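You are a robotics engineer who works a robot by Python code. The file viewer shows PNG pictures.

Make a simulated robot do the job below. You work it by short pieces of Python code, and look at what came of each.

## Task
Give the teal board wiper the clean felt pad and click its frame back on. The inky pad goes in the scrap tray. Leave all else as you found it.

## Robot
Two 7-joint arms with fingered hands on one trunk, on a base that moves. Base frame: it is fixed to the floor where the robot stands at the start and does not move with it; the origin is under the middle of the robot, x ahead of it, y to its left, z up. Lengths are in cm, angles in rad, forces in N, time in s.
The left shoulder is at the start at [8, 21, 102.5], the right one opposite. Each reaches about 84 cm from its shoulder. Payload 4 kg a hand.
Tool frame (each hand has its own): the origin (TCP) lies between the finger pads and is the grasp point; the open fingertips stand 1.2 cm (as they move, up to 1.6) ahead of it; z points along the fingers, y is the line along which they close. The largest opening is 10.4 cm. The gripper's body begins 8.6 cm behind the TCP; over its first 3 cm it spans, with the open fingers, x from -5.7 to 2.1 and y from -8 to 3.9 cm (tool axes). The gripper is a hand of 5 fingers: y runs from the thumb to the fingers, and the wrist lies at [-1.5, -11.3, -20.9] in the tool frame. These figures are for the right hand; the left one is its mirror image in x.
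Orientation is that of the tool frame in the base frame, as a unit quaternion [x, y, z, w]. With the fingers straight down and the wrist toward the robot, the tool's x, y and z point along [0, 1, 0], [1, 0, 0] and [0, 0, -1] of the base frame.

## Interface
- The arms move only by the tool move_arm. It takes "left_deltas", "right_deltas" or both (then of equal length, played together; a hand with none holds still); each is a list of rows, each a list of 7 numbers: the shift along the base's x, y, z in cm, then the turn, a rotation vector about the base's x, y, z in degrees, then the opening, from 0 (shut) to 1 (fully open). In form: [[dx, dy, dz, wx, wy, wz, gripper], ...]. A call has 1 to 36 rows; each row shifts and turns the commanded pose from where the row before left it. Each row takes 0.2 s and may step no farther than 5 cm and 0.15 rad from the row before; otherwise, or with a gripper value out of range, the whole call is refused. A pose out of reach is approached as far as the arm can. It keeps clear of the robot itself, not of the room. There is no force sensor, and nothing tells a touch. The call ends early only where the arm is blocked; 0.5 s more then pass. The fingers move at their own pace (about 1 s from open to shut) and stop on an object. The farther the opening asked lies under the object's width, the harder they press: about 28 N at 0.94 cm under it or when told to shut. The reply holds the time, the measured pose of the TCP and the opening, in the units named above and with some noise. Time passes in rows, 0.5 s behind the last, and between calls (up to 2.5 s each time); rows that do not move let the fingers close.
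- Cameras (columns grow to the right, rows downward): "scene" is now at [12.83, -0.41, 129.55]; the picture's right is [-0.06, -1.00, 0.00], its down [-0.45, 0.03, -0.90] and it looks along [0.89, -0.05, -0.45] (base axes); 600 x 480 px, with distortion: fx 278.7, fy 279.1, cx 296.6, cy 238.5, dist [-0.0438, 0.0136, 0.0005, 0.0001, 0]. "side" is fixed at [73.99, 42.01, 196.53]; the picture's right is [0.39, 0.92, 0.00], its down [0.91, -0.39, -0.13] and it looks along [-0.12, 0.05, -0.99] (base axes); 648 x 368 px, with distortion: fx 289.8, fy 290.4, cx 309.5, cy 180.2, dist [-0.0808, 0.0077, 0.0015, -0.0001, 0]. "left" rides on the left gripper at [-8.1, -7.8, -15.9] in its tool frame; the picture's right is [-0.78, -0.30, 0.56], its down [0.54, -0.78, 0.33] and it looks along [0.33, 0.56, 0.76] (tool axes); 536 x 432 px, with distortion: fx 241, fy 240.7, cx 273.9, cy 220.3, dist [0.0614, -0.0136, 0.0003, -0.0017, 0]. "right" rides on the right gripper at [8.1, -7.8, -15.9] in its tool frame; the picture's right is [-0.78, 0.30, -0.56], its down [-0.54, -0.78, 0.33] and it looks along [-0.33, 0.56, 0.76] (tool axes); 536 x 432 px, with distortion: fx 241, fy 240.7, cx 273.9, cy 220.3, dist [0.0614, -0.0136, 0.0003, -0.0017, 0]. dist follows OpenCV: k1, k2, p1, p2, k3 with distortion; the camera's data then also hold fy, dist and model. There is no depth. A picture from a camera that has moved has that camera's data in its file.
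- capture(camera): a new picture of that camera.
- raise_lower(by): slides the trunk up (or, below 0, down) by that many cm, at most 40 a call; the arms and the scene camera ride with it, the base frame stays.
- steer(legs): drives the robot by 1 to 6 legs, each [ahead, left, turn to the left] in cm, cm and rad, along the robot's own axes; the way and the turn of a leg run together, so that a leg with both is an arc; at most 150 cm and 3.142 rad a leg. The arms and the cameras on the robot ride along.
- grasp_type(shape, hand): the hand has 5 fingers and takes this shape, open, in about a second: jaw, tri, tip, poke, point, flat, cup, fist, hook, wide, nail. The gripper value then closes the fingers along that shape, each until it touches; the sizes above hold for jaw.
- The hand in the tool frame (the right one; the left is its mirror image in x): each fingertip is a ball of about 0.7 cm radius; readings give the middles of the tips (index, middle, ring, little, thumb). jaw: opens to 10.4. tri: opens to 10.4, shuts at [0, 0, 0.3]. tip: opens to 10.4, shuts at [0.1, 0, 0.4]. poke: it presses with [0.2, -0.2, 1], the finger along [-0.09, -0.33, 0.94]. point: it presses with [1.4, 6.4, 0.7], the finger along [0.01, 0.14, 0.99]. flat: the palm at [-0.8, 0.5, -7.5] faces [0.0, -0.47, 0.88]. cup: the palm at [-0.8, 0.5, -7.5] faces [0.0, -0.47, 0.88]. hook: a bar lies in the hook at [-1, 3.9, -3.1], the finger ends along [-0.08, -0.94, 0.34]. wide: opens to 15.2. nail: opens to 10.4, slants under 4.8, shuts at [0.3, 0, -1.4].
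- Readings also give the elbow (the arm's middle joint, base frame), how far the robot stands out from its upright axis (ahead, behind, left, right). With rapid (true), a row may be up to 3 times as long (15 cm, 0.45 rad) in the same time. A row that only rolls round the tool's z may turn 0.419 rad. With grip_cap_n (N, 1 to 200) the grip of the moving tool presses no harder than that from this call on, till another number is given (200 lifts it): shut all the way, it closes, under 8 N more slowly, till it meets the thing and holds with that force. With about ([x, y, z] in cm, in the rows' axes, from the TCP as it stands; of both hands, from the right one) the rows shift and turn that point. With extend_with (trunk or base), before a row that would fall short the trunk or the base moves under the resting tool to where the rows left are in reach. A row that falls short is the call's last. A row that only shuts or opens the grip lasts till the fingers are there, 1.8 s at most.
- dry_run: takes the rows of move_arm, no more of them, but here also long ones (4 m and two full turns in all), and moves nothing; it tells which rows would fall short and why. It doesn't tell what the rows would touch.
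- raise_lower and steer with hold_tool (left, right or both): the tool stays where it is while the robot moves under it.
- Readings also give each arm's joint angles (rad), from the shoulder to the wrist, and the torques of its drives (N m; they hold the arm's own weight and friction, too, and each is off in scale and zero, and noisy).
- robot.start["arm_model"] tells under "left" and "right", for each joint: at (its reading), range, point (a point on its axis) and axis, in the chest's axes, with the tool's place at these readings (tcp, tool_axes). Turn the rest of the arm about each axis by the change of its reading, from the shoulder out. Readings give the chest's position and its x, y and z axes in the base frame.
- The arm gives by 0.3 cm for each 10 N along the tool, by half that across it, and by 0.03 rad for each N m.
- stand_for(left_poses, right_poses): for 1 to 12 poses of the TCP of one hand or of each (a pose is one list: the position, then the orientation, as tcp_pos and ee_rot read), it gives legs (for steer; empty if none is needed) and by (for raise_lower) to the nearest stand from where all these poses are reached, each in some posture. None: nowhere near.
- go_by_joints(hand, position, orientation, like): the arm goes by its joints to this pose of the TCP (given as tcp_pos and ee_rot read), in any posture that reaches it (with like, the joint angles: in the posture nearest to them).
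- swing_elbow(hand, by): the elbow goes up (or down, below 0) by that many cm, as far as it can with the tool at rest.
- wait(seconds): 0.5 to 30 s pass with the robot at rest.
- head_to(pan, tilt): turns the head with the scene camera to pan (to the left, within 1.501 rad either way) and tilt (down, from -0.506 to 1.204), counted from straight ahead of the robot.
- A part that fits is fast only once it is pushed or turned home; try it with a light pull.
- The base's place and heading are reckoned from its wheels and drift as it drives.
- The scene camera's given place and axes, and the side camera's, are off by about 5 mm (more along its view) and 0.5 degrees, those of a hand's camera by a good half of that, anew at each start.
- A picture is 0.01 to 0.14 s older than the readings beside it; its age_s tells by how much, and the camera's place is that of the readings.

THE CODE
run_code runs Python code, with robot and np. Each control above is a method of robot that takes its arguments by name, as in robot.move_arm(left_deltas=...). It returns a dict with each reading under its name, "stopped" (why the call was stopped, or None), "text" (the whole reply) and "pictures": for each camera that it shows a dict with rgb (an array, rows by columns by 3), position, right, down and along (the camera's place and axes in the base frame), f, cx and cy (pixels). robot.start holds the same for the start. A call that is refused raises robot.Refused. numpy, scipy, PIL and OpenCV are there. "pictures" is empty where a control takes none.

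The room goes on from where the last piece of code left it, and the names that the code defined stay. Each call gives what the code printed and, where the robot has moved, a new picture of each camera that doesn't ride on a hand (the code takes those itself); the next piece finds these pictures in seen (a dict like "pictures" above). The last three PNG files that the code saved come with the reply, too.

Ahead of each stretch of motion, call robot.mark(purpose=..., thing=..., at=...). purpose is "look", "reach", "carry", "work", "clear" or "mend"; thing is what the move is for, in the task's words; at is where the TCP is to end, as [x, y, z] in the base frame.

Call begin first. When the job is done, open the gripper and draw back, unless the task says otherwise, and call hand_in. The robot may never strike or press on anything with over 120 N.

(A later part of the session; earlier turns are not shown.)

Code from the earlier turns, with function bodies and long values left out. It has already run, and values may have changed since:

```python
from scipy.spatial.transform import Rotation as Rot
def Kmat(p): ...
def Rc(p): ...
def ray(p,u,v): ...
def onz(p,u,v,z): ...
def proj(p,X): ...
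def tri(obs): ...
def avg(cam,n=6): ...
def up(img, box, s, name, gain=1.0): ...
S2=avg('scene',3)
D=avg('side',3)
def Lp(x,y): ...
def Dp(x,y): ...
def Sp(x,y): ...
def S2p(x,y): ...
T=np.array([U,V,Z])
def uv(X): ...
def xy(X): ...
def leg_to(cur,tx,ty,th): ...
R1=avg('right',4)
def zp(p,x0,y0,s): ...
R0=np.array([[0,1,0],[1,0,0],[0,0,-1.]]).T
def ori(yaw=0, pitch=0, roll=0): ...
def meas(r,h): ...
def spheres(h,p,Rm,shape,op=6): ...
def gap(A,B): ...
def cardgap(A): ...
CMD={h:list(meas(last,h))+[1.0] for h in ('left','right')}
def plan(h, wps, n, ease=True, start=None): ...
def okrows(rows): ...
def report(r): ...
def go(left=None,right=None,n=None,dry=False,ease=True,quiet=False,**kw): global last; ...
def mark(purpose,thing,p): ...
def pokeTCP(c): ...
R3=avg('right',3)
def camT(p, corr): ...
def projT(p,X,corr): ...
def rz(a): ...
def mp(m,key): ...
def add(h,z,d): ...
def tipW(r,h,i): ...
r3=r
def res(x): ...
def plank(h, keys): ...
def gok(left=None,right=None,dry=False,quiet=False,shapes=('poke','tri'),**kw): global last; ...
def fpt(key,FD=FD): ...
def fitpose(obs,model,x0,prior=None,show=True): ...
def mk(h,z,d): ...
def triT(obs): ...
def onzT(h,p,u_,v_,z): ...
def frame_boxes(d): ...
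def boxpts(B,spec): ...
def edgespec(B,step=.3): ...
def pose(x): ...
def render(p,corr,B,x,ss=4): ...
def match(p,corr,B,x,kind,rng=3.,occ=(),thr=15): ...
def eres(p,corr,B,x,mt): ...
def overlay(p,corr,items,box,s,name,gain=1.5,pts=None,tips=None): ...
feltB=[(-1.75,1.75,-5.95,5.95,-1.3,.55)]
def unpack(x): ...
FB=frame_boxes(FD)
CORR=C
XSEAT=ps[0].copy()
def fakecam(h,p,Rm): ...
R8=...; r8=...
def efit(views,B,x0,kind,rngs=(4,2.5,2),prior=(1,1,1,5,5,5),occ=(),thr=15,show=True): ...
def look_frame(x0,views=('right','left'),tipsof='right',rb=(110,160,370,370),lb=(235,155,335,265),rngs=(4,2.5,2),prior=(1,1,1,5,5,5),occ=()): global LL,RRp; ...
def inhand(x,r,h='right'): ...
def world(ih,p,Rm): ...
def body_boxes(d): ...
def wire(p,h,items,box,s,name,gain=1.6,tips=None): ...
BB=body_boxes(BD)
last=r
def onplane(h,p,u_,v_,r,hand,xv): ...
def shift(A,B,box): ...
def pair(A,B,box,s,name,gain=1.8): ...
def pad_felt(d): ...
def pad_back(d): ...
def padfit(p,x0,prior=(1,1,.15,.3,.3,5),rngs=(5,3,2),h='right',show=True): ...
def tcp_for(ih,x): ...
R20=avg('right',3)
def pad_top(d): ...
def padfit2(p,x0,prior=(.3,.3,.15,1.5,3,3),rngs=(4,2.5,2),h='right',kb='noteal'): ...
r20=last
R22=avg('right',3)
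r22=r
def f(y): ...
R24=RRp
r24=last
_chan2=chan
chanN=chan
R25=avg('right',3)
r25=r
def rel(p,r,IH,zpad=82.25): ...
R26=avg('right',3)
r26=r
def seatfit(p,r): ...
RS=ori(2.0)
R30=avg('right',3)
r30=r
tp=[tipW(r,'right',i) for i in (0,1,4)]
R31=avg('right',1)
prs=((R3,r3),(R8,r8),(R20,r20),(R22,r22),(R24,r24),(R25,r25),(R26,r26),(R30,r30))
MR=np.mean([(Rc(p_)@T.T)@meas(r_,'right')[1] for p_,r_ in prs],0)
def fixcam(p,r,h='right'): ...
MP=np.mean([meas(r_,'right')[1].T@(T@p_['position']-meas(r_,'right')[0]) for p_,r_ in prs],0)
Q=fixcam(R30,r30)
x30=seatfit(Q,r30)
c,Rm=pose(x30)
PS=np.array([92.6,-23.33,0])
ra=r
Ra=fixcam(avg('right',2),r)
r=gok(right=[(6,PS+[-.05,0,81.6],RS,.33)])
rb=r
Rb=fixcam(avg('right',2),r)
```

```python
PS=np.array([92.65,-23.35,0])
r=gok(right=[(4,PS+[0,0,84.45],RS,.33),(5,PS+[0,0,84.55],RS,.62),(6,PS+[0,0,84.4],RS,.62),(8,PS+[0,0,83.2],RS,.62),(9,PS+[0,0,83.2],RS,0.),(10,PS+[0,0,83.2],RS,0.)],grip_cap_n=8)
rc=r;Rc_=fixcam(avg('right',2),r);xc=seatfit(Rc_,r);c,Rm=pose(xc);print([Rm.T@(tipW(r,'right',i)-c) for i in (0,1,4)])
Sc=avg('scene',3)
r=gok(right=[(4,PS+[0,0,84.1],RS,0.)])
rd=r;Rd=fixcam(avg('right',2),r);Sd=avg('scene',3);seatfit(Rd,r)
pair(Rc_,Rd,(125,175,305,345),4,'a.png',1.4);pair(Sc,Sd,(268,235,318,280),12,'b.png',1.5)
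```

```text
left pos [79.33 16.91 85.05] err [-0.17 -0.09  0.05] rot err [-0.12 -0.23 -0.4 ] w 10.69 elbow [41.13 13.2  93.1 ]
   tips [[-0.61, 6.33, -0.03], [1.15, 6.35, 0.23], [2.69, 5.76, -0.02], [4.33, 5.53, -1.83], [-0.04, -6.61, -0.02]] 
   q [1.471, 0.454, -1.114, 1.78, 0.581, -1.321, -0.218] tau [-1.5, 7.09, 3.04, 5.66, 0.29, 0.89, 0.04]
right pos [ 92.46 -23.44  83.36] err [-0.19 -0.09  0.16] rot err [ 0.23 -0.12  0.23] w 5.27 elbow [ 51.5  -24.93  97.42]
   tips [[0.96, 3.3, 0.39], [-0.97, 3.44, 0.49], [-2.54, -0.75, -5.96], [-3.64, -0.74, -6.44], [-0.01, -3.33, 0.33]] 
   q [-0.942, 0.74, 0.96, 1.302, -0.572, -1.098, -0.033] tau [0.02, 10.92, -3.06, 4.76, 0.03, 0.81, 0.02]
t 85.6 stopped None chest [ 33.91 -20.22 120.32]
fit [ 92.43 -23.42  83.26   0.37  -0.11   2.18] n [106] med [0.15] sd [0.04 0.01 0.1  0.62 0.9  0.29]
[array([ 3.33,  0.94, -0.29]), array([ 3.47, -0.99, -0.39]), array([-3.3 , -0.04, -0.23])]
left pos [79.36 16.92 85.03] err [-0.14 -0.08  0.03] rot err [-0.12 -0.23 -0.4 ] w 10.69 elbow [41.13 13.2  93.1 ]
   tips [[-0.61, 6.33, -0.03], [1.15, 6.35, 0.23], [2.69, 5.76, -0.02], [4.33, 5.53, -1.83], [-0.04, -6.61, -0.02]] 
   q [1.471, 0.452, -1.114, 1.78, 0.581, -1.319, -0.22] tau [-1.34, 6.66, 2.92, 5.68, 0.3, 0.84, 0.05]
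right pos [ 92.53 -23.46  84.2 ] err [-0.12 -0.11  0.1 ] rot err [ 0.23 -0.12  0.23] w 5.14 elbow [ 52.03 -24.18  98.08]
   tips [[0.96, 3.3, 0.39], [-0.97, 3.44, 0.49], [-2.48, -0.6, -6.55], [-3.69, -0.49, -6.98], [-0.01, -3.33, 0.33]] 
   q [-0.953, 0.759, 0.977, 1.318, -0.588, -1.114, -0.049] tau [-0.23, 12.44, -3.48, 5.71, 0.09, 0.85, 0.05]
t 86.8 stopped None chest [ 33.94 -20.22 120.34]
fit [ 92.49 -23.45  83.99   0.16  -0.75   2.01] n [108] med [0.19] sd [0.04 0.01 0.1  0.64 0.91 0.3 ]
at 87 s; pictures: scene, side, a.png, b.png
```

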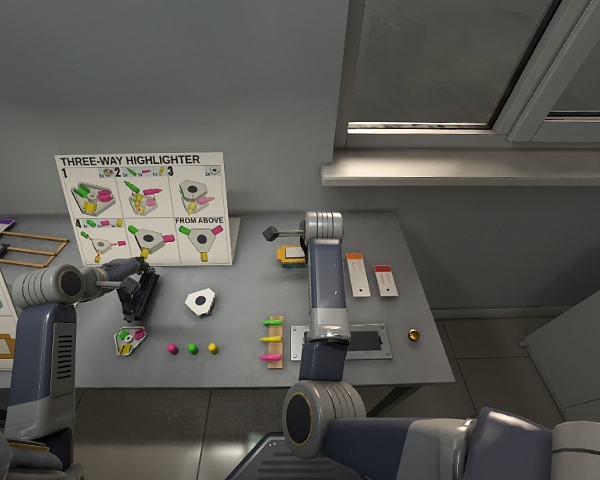

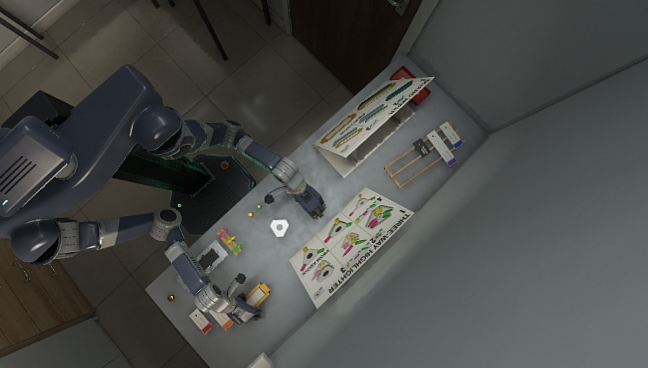

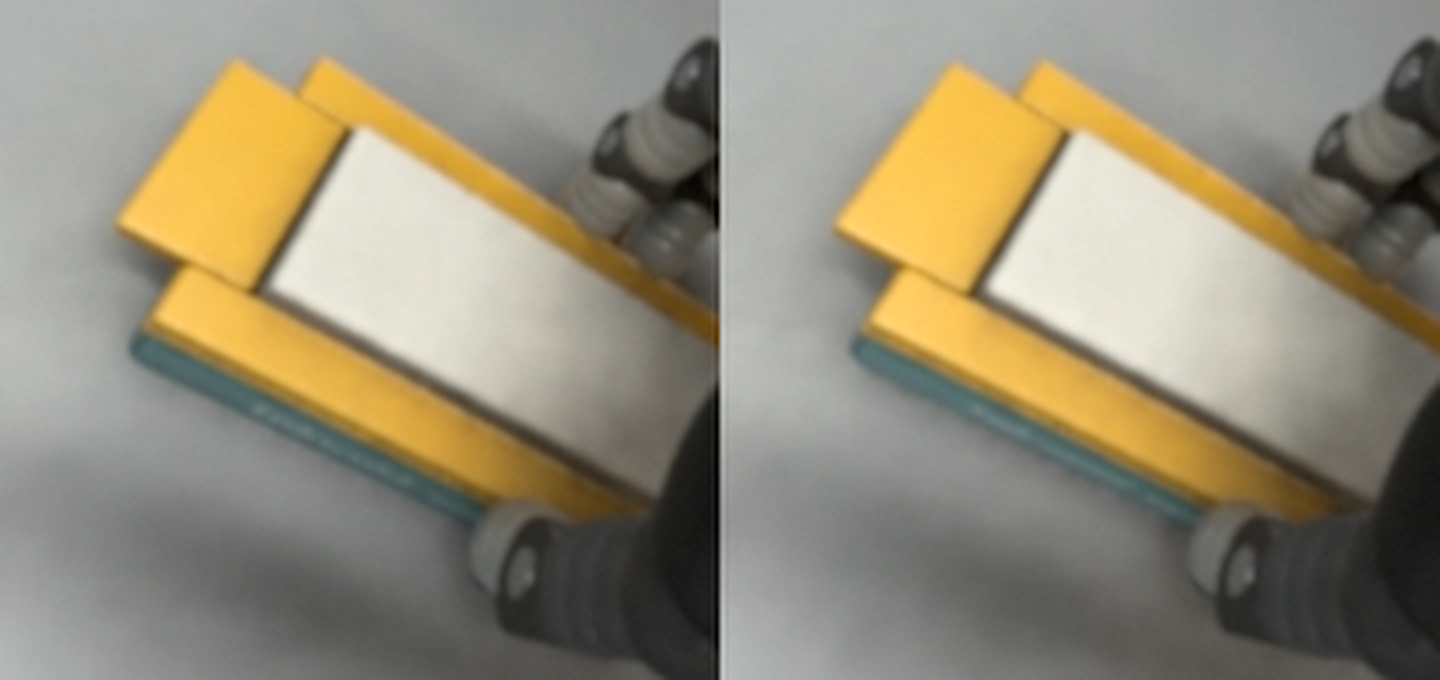

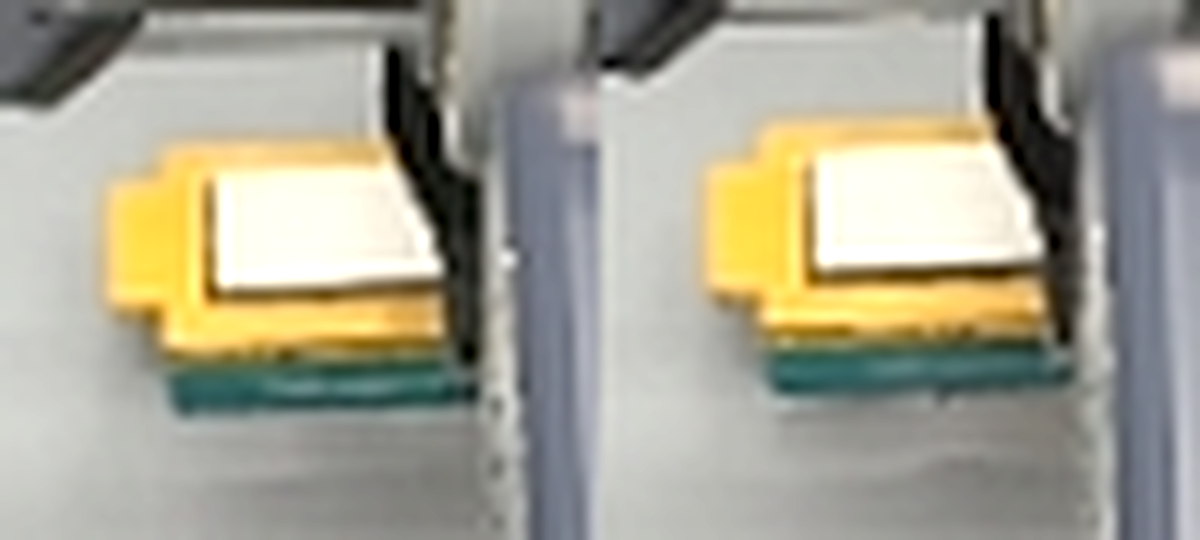

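```python
D2=avg('side',4)
for q in [(228,59),(269,23),(55,56)]: print(uv(onz(D2,*q,0)))
X,e=tri([(S2,180,189),(D2,397,9)]);print('handle?',uv(X),e)
for n,o in {'trayA':[S2p(86,520),(D,290+680/6,50+95/6)],'trayB':[S2p(172,570),(D,290+600/6,50+168/6)],'card topL':[S2p(412,65),(D,290+866/6,50+161/6)],'card topR':[S2p(1212,268),(D,290+335/6,50+645/6)]}.items(): print(n,uv(tri(o)[0]))
print('wiper in side view',uv(onz(D,220+(160+613)/24,240+(872+590)/24,83.1)))
up(D2['rgb'],(180,0,440,130),5,'a.png',2.5);up(S2['rgb'],(150,120,330,300),5,'b.png',2.2)
print(last['stands out'])
```

```text
[-43.18  50.15   0.  ]
[-44.67  92.26   0.  ]
[-147.27  -47.3     0.  ]
handle? [ 43.27 100.07  95.64] [4.71, 4.71]
trayA [63.88 88.29 82.19]
trayB [63.79 80.04 82.15]
card topL [ 78.03  77.47 106.8 ]
card topR [ 77.65  35.58 106.95]
wiper in side view [ 91.47 -22.86  83.1 ]
[65.6, 27.0, 43.5, 30.0]
at 87 s; pictures: a.png, b.png
```

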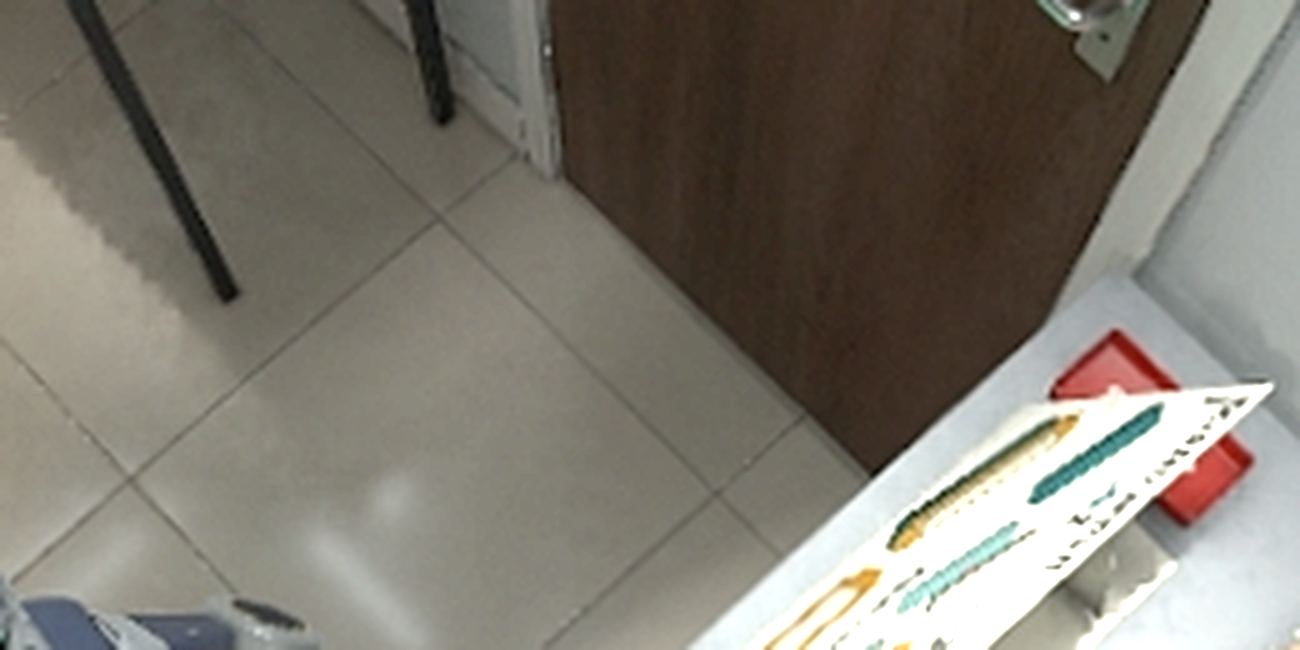

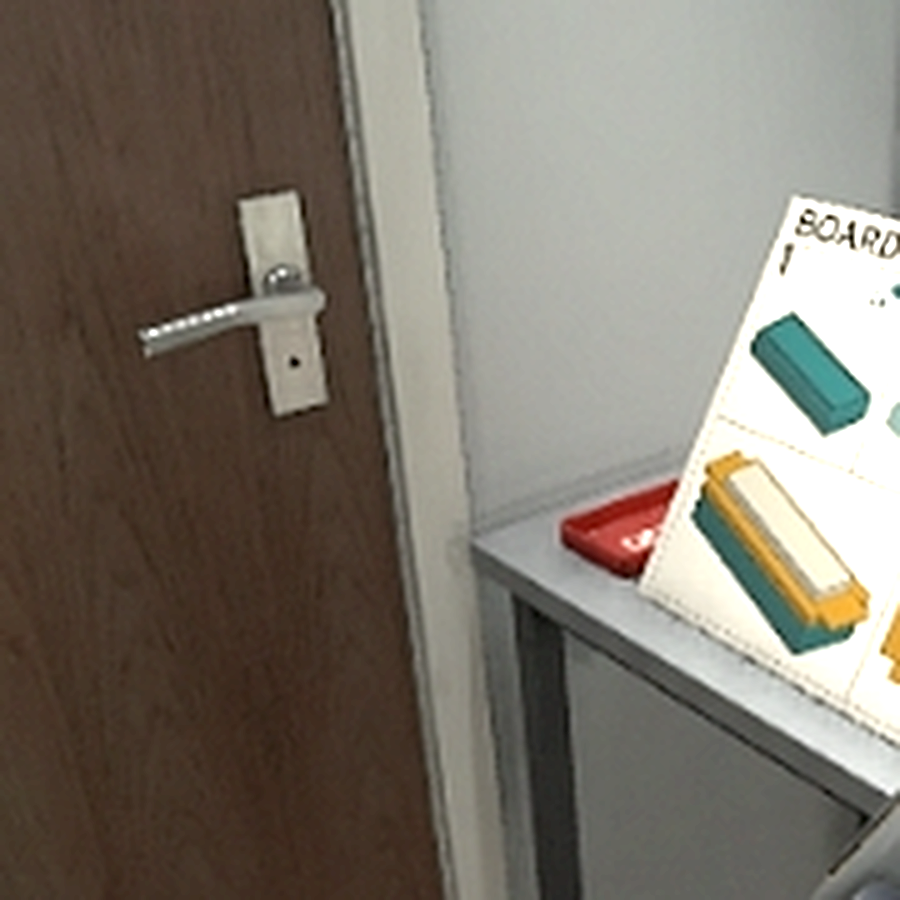

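```python
print('wall',uv(onz(D2,180+567/5,180/5,0)),uv(onz(D2,180+860/5,465/5,0)))
mark("carry","teal board wiper",[92.5,-23.4,83.3])
r=gok(right=[(3,PS+[0,0,83.15],RS,0.)],quiet=True)
mark("clear","teal board wiper",[76,-42,95])
kr=[(1,PS+[0,0,83.15],RS,.66),(2,PS+[0,0,83.15],RS,.7),(5,PS+[-.5,-.5,87.5],RS,.8),(13,[76,-42,95],ori(0),1.)]
kl=[(6,CMD['left'][0],CMD['left'][1],.7),(13,[79.3,17,88],ori(0,0),.7)]
r=gok(right=kr)
R32=avg('right',3);S32=avg('scene',4)
up(R32['rgb'],(0,0,536,432),2,'a.png',1.3);up(S32['rgb'],(265,235,350,280),12,'b.png',1.3)
```

```text
wall [-23.55  98.14  -0.  ] [39.17 97.94  0.  ]
left pos [79.34 16.9  85.02] err [-0.16 -0.1   0.02] rot err [-0.12 -0.23 -0.4 ] w 10.69 elbow [41.05 13.35 93.31]
   tips [[-0.61, 6.33, -0.03], [1.15, 6.35, 0.23], [2.69, 5.76, -0.02], [4.33, 5.53, -1.83], [-0.04, -6.61, -0.02]] 
   q [1.47, 0.454, -1.114, 1.778, 0.583, -1.319, -0.22] tau [-1.19, 6.75, 2.96, 6.07, 0.3, 0.82, 0.05]
right pos [ 75.75 -42.13  95.1 ] err [-0.25 -0.13  0.1 ] rot err [0.   0.   0.01] w 10.29 elbow [ 49.97 -28.09  94.56]
   tips [[0.77, 5.72, 0.25], [-0.7, 5.94, 0.45], [-2.43, -0.68, -5.58], [-3.59, -0.81, -6.23], [-0.06, -5.89, 0.17]] 
   q [-0.89, 0.565, 1.166, 2.218, -0.291, -1.791, -0.545] tau [0.37, 6.6, -1.95, 3.41, 0.3, 0.61, 0.02]
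t 91.6 stopped None chest [ 33.88 -20.27 120.34]
at 92 s; pictures: scene, side, a.png, b.png
```

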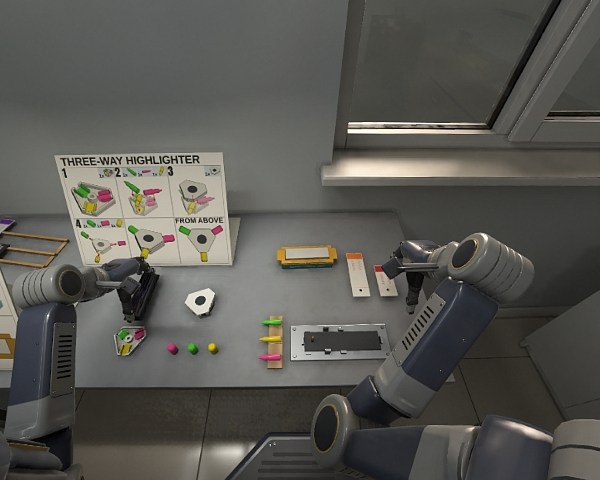

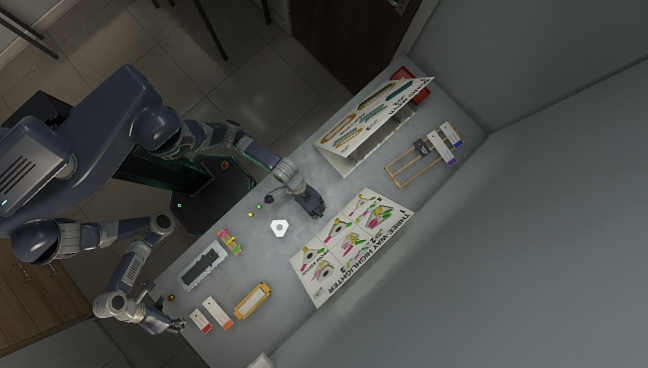

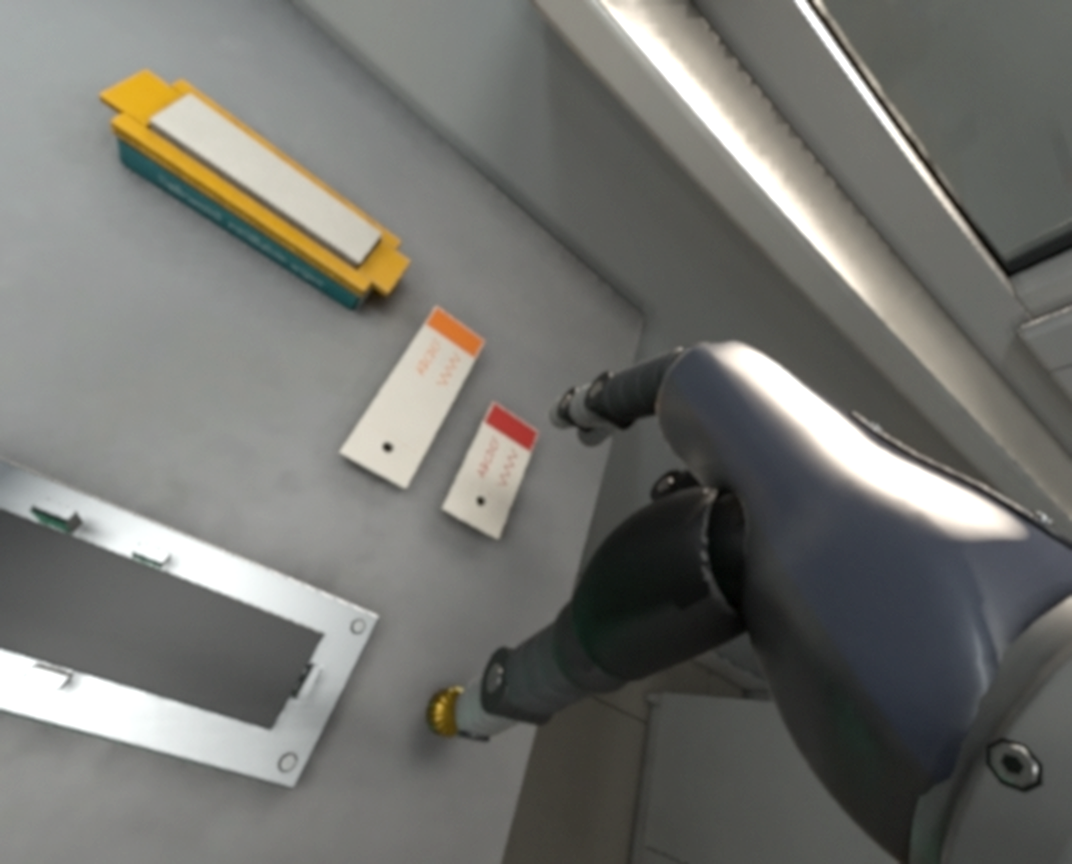

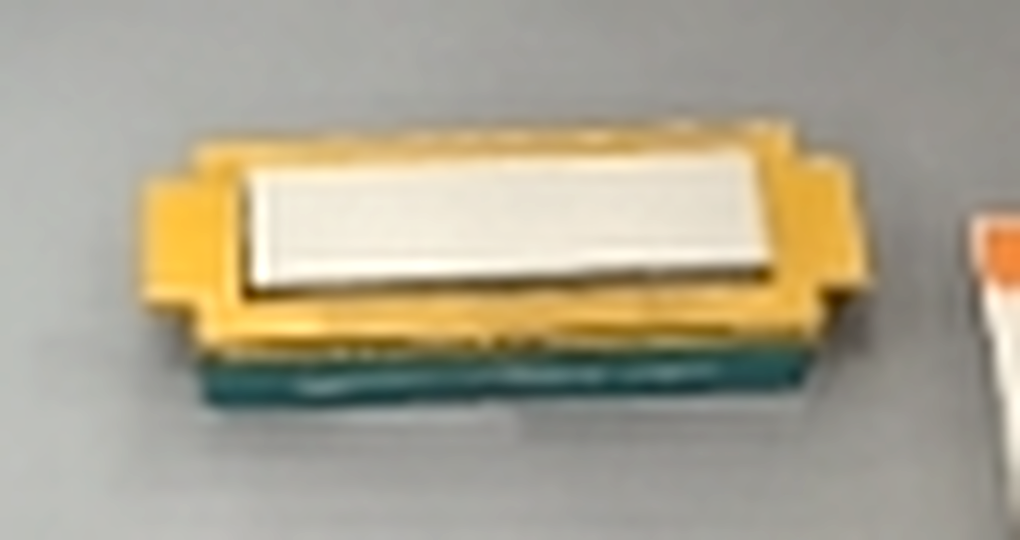

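```python
chan=_chan2
for p_,x_ in ((R1,XSEAT),(R32,np.r_[92.45,-23.4,83.1,0,0,2.])):
    xa,_=efit([('right',p_)],FB,x_,'yellow',prior=(.5,.5,.01,1,.05,3),occ=[(feltB,x_)])
    xb_,_=efit([('right',p_)],BB,np.r_[xa[:2],82.36,0,0,xa[5]],'teal',rngs=(3,2),prior=(1,1,.01,.05,.05,3),thr=6,occ=[(FB,xa)]);print('   frame-body',xa-xb_)
chan=chanN
up(R32['rgb'],(42,25,215,165),7,'a.png',1.5)
```

```text
fit [ 92.42 -23.2   83.08  -0.1   -0.     0.58] n [147] med [0.17] sd [0.02 0.03 0.01 0.74 0.05 0.46]
fit [ 92.51 -23.26  82.36  -0.    -0.     0.57] n [53] med [0.14] sd [0.02 0.08 0.01 0.05 0.05 0.33]
   frame-body [-0.09  0.05  0.72 -0.1  -0.    0.01]
fit [ 92.65 -23.22  83.1    0.05  -0.01   2.23] n [164] med [0.25] sd [0.02 0.02 0.01 0.29 0.05 0.31]
fit [ 92.76 -23.24  82.36  -0.    -0.     2.26] n [52] med [0.21] sd [0.03 0.06 0.01 0.05 0.05 0.39]
   frame-body [-0.12  0.02  0.74  0.05 -0.01 -0.03]
at 92 s; pictures: a.png
```

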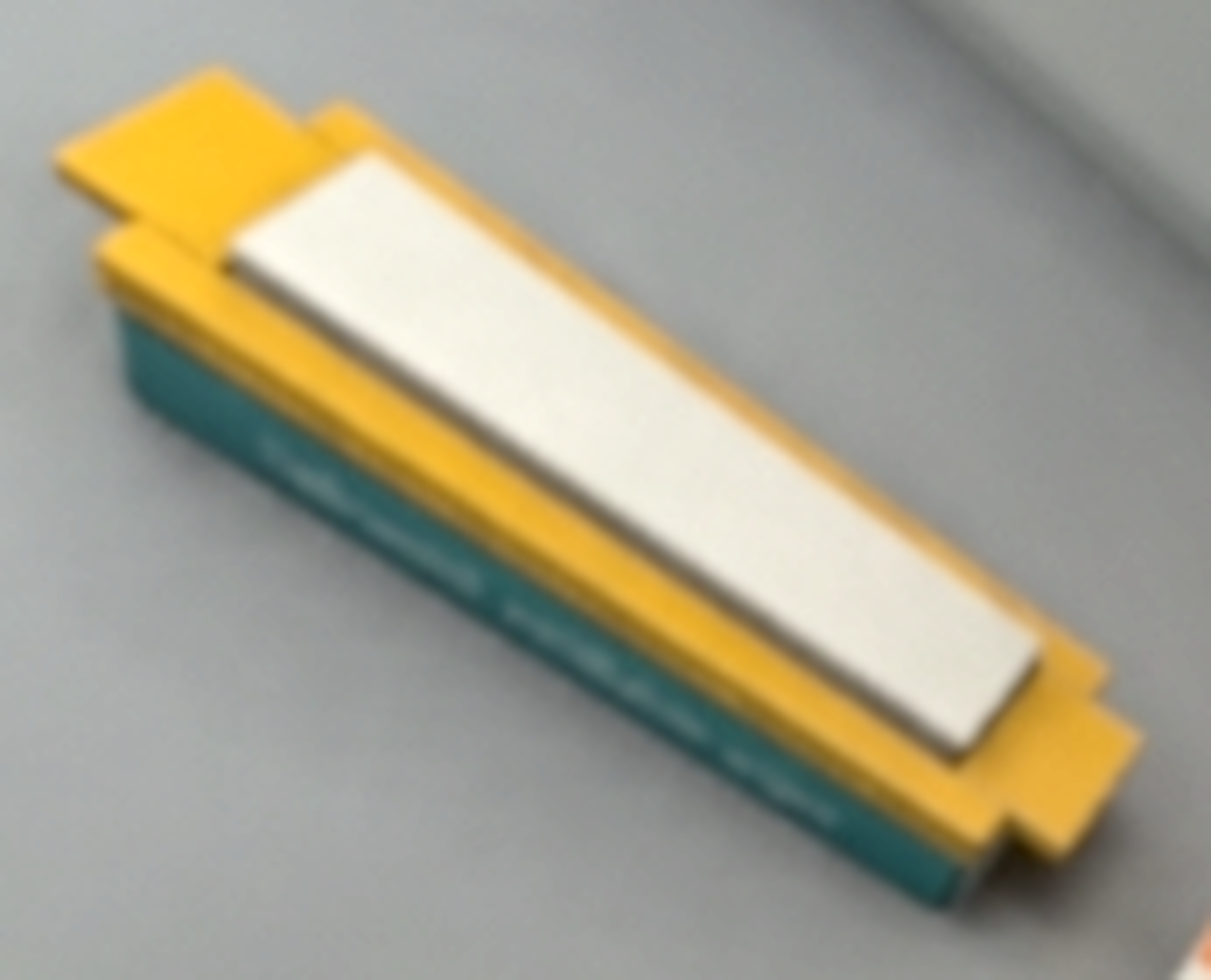

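```python
mark("carry","inky pad",[73,84.5,81.8])
r=gok(left=[(3,[79.,17,88],ori(0,0),.7)],quiet=True)
r=robot.steer(legs=[[-25,8,0],[0,56,0]]);print(r['text'])
last=r
for h in CMD:
    p_,R_=meas(r,h);CMD[h]=[p_,R_,CMD[h][2]]
print(CMD['left'][0],Rot.from_matrix(CMD['left'][1]@R0.T).as_rotvec(degrees=True))
L33=avg('left',3);S33=avg('scene',3);r33=r
up(L33['rgb'],(0,0,536,432),2,'a.png',1.5);up(S33['rgb'],(0,130,280,380),4,'b.png',1.6)
```

```text
t: 98.0
left_tcp_pos: [22.57, 94.09, 87.98]
left_ee_rot: [0.567, 0.824, 0.0, 0.001]
left_gripper_width: 10.72
left_shape: wide
left_fingertips: [[-0.55, 6.16, 0.09], [1.09, 6.42, 0.08], [2.69, 5.76, -0.02], [4.33, 5.53, -1.83], [-0.04, -6.68, -0.12]]
left_joint angles: [1.443, 0.51, -1.072, 1.84, 0.613, -1.405, -0.161]
left_joint torques: [-1.46, 7.71, 3.0, 5.79, 0.21, 0.86, 0.08]
left_elbow: [-11.35, 78.59, 93.55]
right_tcp_pos: [40.56, 37.76, 95.11]
right_ee_rot: [0.569, 0.822, 0.001, 0.0]
right_gripper_width: 10.29
right_shape: tri
right_fingertips: [[0.77, 5.72, 0.25], [-0.7, 5.94, 0.45], [-2.43, -0.68, -5.58], [-3.59, -0.81, -6.23], [-0.06, -5.89, 0.17]]
right_joint angles: [-0.89, 0.565, 1.164, 2.217, -0.295, -1.791, -0.545]
right_joint torques: [-0.03, 6.5, -1.89, 3.86, 0.42, 0.67, 0.0]
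right_elbow: [11.28, 41.54, 94.41]
trunk travel left (down, up): [-57.9, 26.1]
robot x, y, heading: [-6.87, 43.04, 0.362]
stands out: [53.1, 27.0, 43.6, 30.0]
chest position: [-6.45, 43.29, 120.47]
chest axes: [[0.9363, 0.3512, -0.0018], [-0.3512, 0.9363, -0.0008], [0.0014, 0.0014, 1.0]]
head pan, tilt: [0.002, 0.85]
[53.53 80.6  87.98] [-0.09 -0.07  0.84]
at 98 s; pictures: scene, side, a.png, b.png
```

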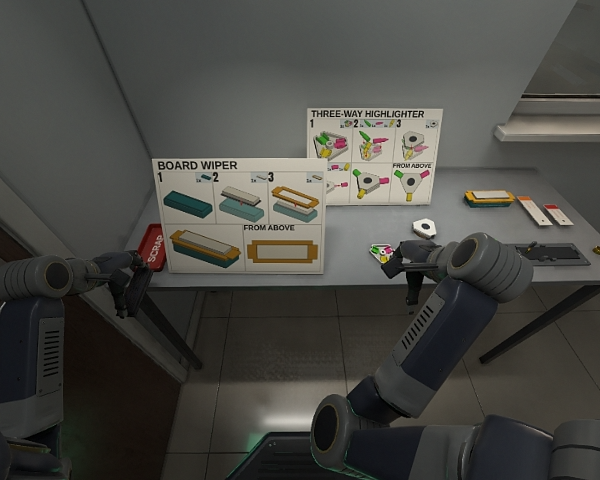

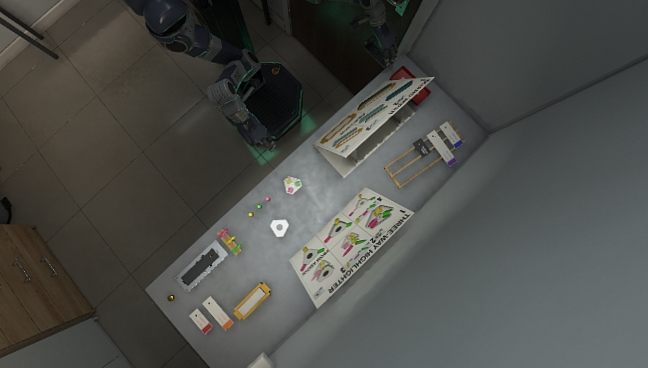

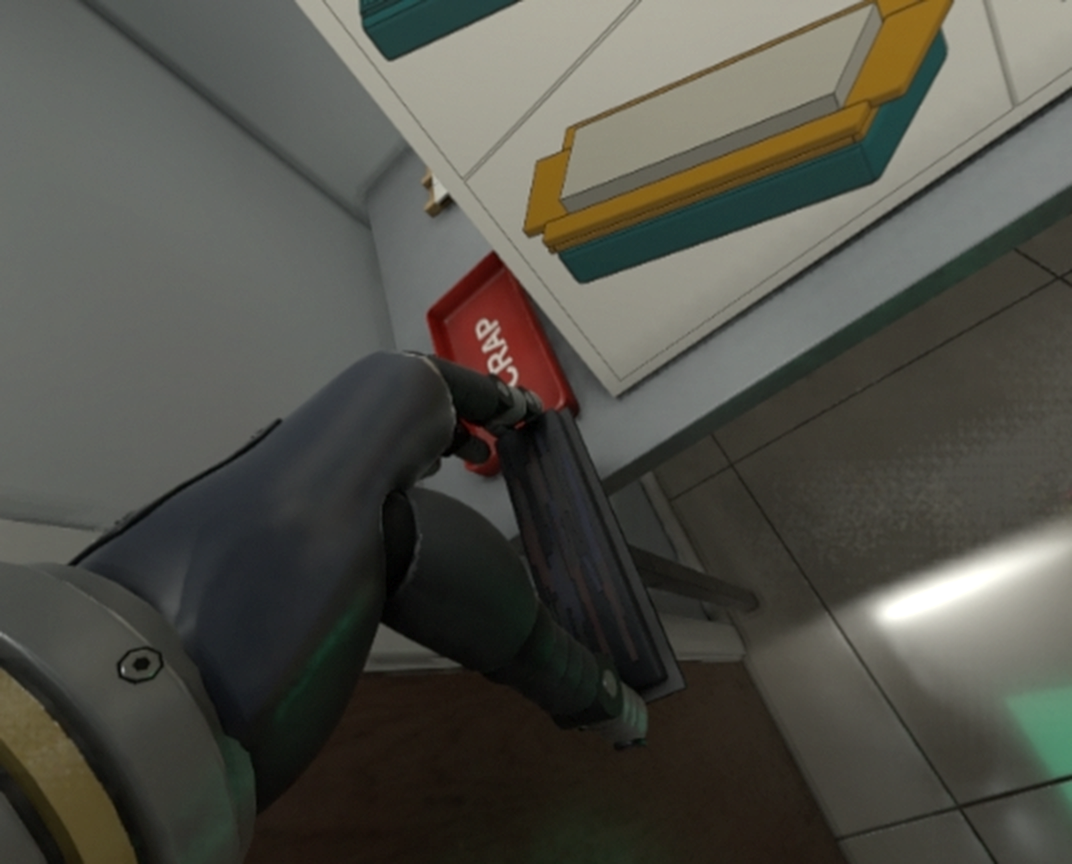

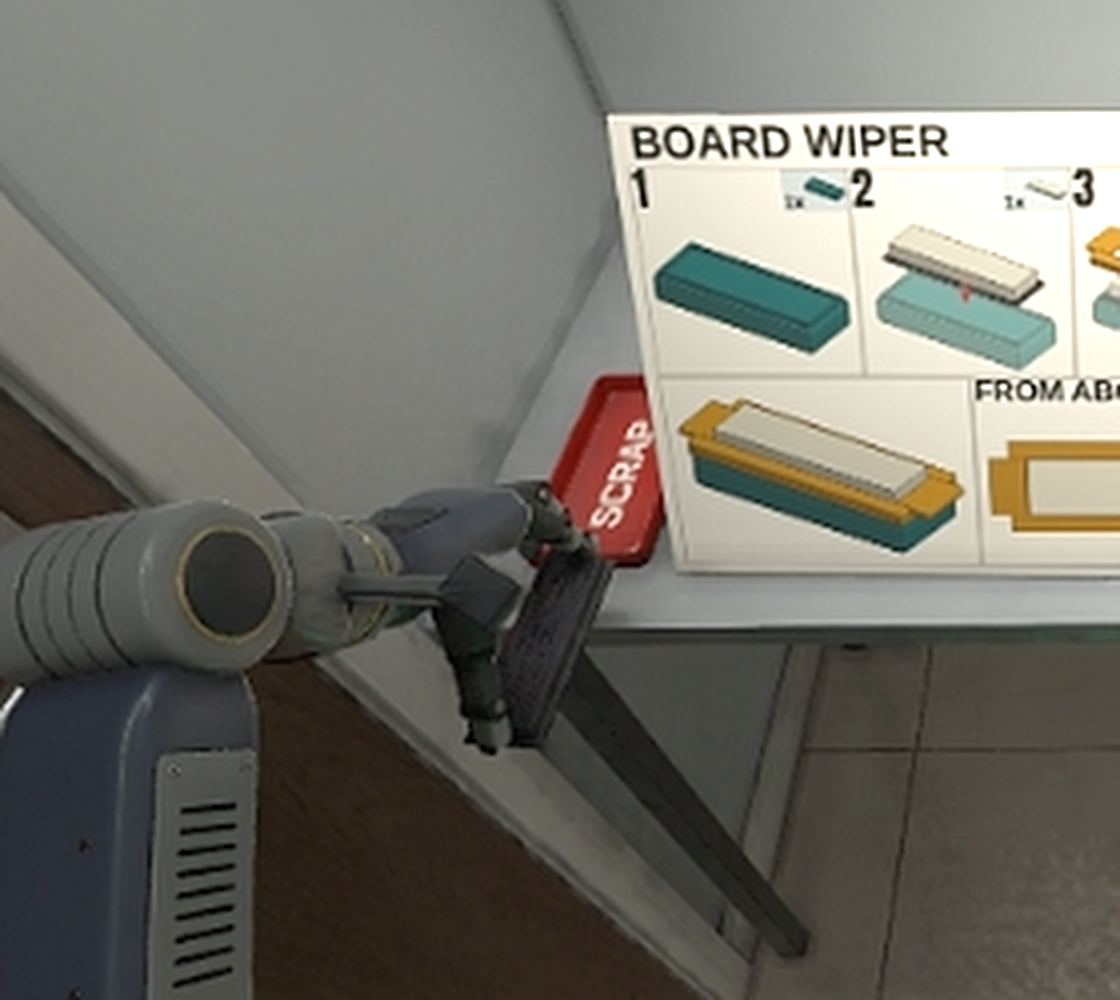

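```python
up(L33['rgb'],(195,110,325,250),8,'a.png',1.8)
for n,q in dict(farL=(425,315),farR=(497,249),nearR=(579,405),nearL=(465,468)).items(): print(n,onzT('left',L33,q[0]/2,q[1]/2,81.5))
for n,q in dict(card=(616,396),card2=(1000,127),wall1=(372,228),wall2=(397,345),edge=(610,478)).items(): print(n,onzT('left',L33,q[0]/2,q[1]/2,80.15))
for n,q in dict(farL=(597,376),nearR=(645,560)).items(): print('scene',n,uv(onz(S33,q[0]/4,130+q[1]/4,81.5)))
print('card top',uv(onz(S33,608/4,130+115/4,106.2)),'card bottom',uv(onz(S33,678/4,130+572/4,80.15)))
```

```text
farL [80.75 89.34 81.5 ]
farR [80.95 80.92 81.5 ]
nearR [63.21 79.8  81.5 ]
nearL [64.28 89.01 81.5 ]
card [63.21 77.85 80.15]
card2 [63.68 57.09 80.15]
wall1 [102.6   94.77  80.15]
wall2 [82.19 94.26 80.15]
edge [58.63 80.29 80.15]
scene farL [80.34 90.22 81.5 ]
scene nearR [62.91 80.52 81.5 ]
card top [ 78.69  79.09 106.2 ] card bottom [62.87 78.68 80.15]
at 98 s; pictures: a.png
```

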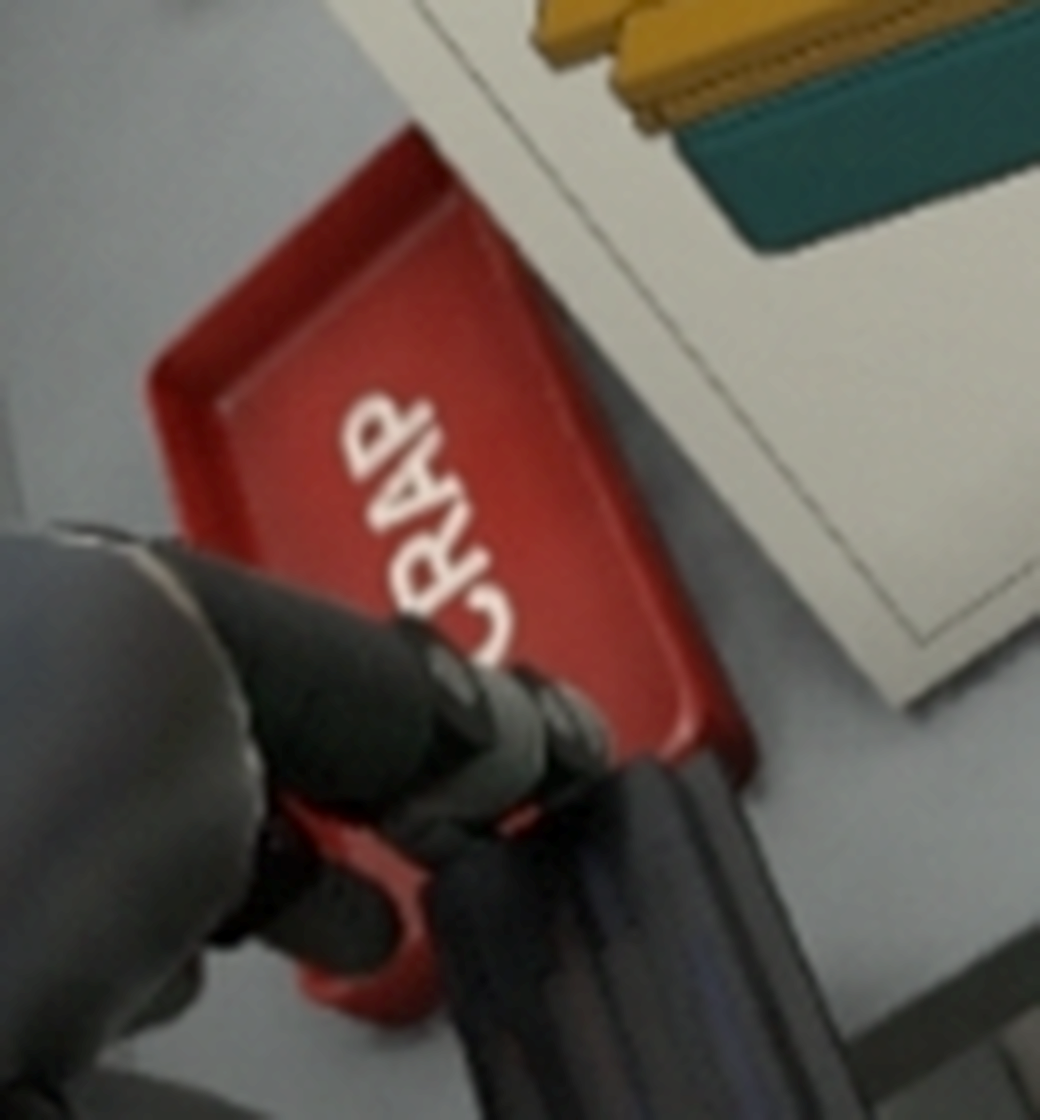

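```python
RD=ori(0.5)
kl=[(4,[61,83.6,87.5],RD,.7),(9,[71.6,84.2,84.6],RD,.7)]
print(robot.dry_run(left_deltas=plank('left',kl+[(12,[71.6,84.2,81.8],RD,.7)])[0])['text'])
mark("carry","inky pad",[71.6,84.2,81.9])
r=gok(left=kl)
L34=avg('left',3);r34=r
up(L34['rgb'],(190,130,400,410),4,'a.png',1.8)
```

```text
every row is in reach
left fingertips at the last pose, as now bent (base frame): [[44.4, 105.2, 81.7], [44.0, 106.9, 81.7], [42.9, 108.2, 81.8], [42.1, 109.6, 83.6], [32.2, 101.3, 81.9]]
left pos [71.81 84.21 84.49] err [ 0.21  0.01 -0.11] rot err [-0.25 -0.04  0.18] w 10.83 elbow [ 30.46  82.59 101.58]
   tips [[-0.55, 6.16, 0.09], [1.09, 6.42, 0.08], [2.69, 5.76, -0.02], [4.33, 5.53, -1.83], [0.01, -6.42, -0.09]] 
   q [0.852, 0.925, -0.899, 0.998, 0.77, -1.021, -0.145] tau [-0.76, 13.6, 3.88, 5.56, 0.16, 0.94, 0.08]
right pos [51.07 21.52 95.11] err [0. 0. 0.] rot err [0. 0. 0.] w 10.29 elbow [25.16 35.12 94.78]
   tips [[0.77, 5.72, 0.25], [-0.7, 5.94, 0.45], [-2.43, -0.68, -5.58], [-3.59, -0.81, -6.23], [-0.06, -5.89, 0.17]] 
   q [-0.892, 0.564, 1.166, 2.218, -0.293, -1.791, -0.543] tau [-0.15, 6.36, -1.84, 3.91, 0.4, 0.61, 0.0]
t 100.3 stopped None chest [  8.97  43.01 120.37]
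at 100 s; pictures: scene, side, a.png
```

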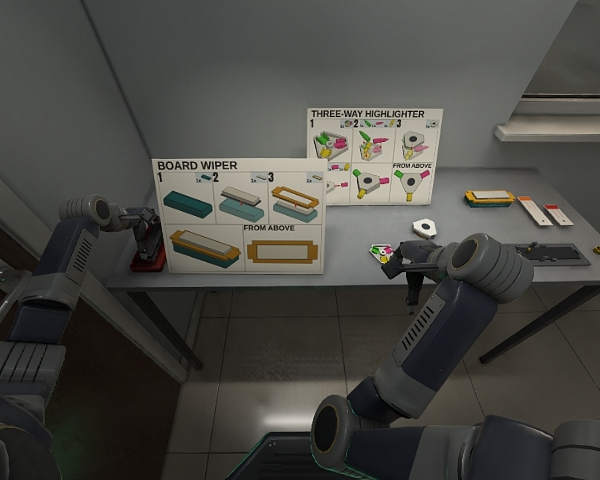

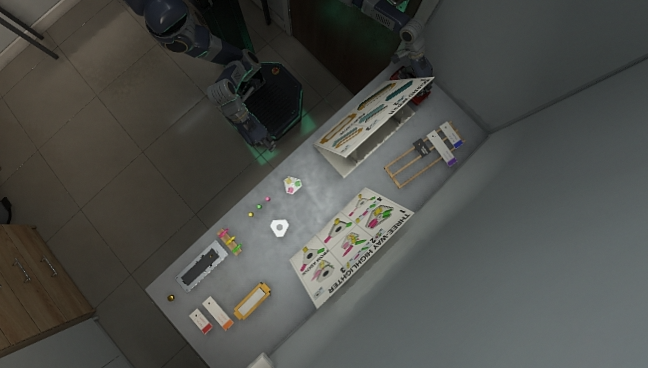

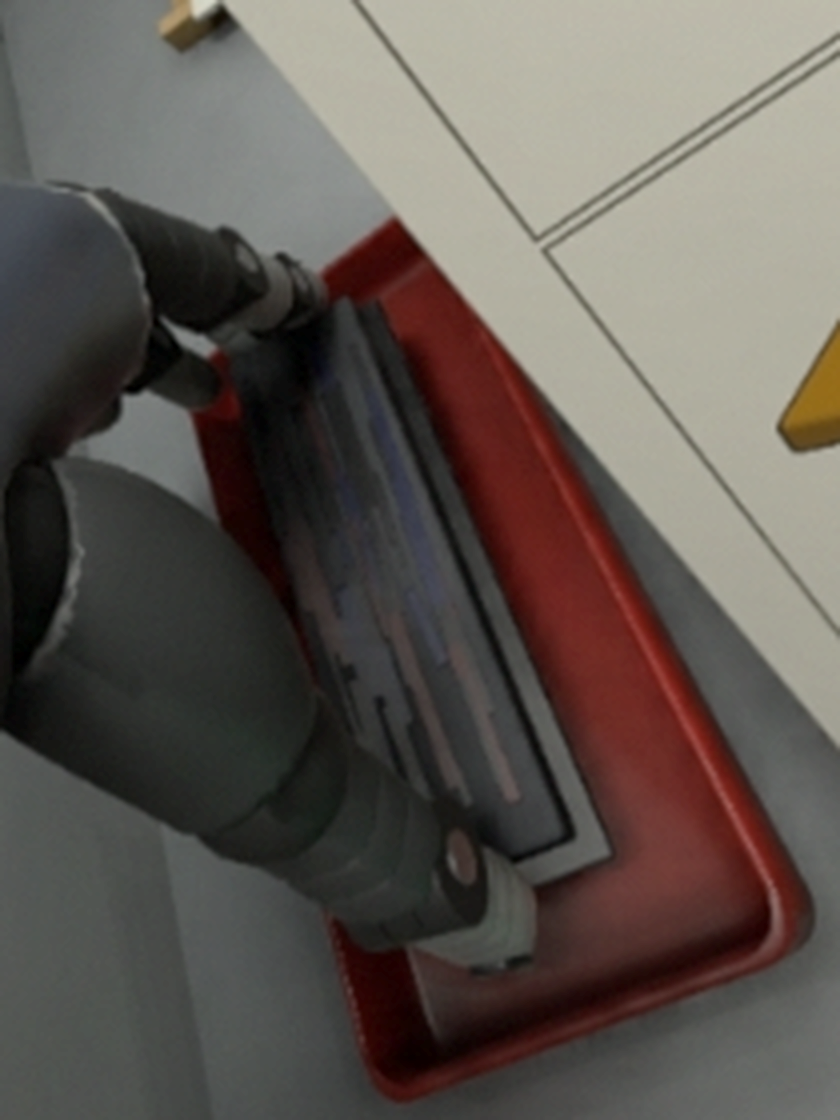

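```python
a=zp(L34,190,130,4);b=zp(L33,195,110,8)
for n,(p1,p2) in dict(farL=((188,385),(143,378)),nearL=((385,1105),(295,985))).items(): print(n,triT([('left',)+a(*p1),('left',)+b(*p2)]))
for z in (81.6,82.0):
    print(z,[onzT('left',*a(*q),z)[:2] for q in ((188,385),(385,1105),(800,955),(395,215),(330,915),(600,520))])
print('floor',[onzT('left',*a(*q),80.35)[:2] for q in ((436,1045),(772,930))])
```

```text
farL (array([ 71.98,  82.15, 115.52]), 17.0)
nearL (array([ 74.74,  66.68, 110.78]), 38.3)
81.6 [array([80.2 , 89.13]), array([63.38, 88.76]), array([63.46, 80.6 ]), array([80.82, 81.48]), array([66.5 , 88.92]), array([70.99, 80.28])]
82.0 [array([79.86, 88.85]), array([63.4 , 88.49]), array([63.48, 80.51]), array([80.47, 81.36]), array([66.45, 88.64]), array([70.85, 80.19])]
floor [array([63.91, 88.11]), array([63.84, 81.14])]
at 100 s; pictures: none, as the robot has not moved
```

```python
PD_=np.array([71.65,84.15,81.7])
r=gok(left=[(4,PD_,RD,.7)],quiet=True);print(meas(r,'left')[0],r['left_joint torques'])
mark("clear","inky pad",[54,80.6,92])
r=gok(left=[(1,PD_,RD,.82),(2,PD_,RD,.82),(3,PD_+[0,0,.3],RD,.82),(6,PD_+[-1,0,4.8],RD,.82),(13,[55,81,92],RD,.86)])
L35=avg('left',3);S35=avg('scene',4);D35=avg('side',4)
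up(L35['rgb'],(170,100,370,300),5,'a.png',1.8);up(S35['rgb'],(110,200,210,300),9,'b.png',1.8)
pair(D,D35,(135,60,495,345),2,'c.png',1.3)
```

```text
[71.86 84.15 82.05] [-2.41, 10.54, 2.33, 3.36, 0.23, 0.15, 0.01]
left pos [55.   81.01 91.88] err [ 0.    0.01 -0.12] rot err [-0.16  0.03 -0.08] w 13.07 elbow [18.54 81.32 96.06]
   tips [[-0.66, 7.23, -0.59], [1.15, 7.23, -0.45], [2.72, 7.29, -0.87], [4.31, 6.85, -2.72], [-0.06, -7.27, -0.69]] 
   q [1.342, 0.658, -1.002, 1.827, 0.696, -1.471, -0.066] tau [-1.61, 9.02, 4.0, 4.33, 0.25, 0.77, 0.1]
right pos [51.14 21.51 95.17] err [ 0.07 -0.01  0.06] rot err [0. 0. 0.] w 10.29 elbow [25.06 35.14 94.91]
   tips [[0.77, 5.72, 0.25], [-0.7, 5.94, 0.45], [-2.43, -0.68, -5.58], [-3.59, -0.81, -6.23], [-0.06, -5.89, 0.17]] 
   q [-0.892, 0.564, 1.166, 2.215, -0.293, -1.787, -0.543] tau [-0.17, 6.27, -2.09, 3.61, 0.42, 0.67, 0.02]
t 105.5 stopped None chest [  8.85  42.89 120.5 ]
at 105 s; pictures: scene, side, a.png, b.png, c.png
```

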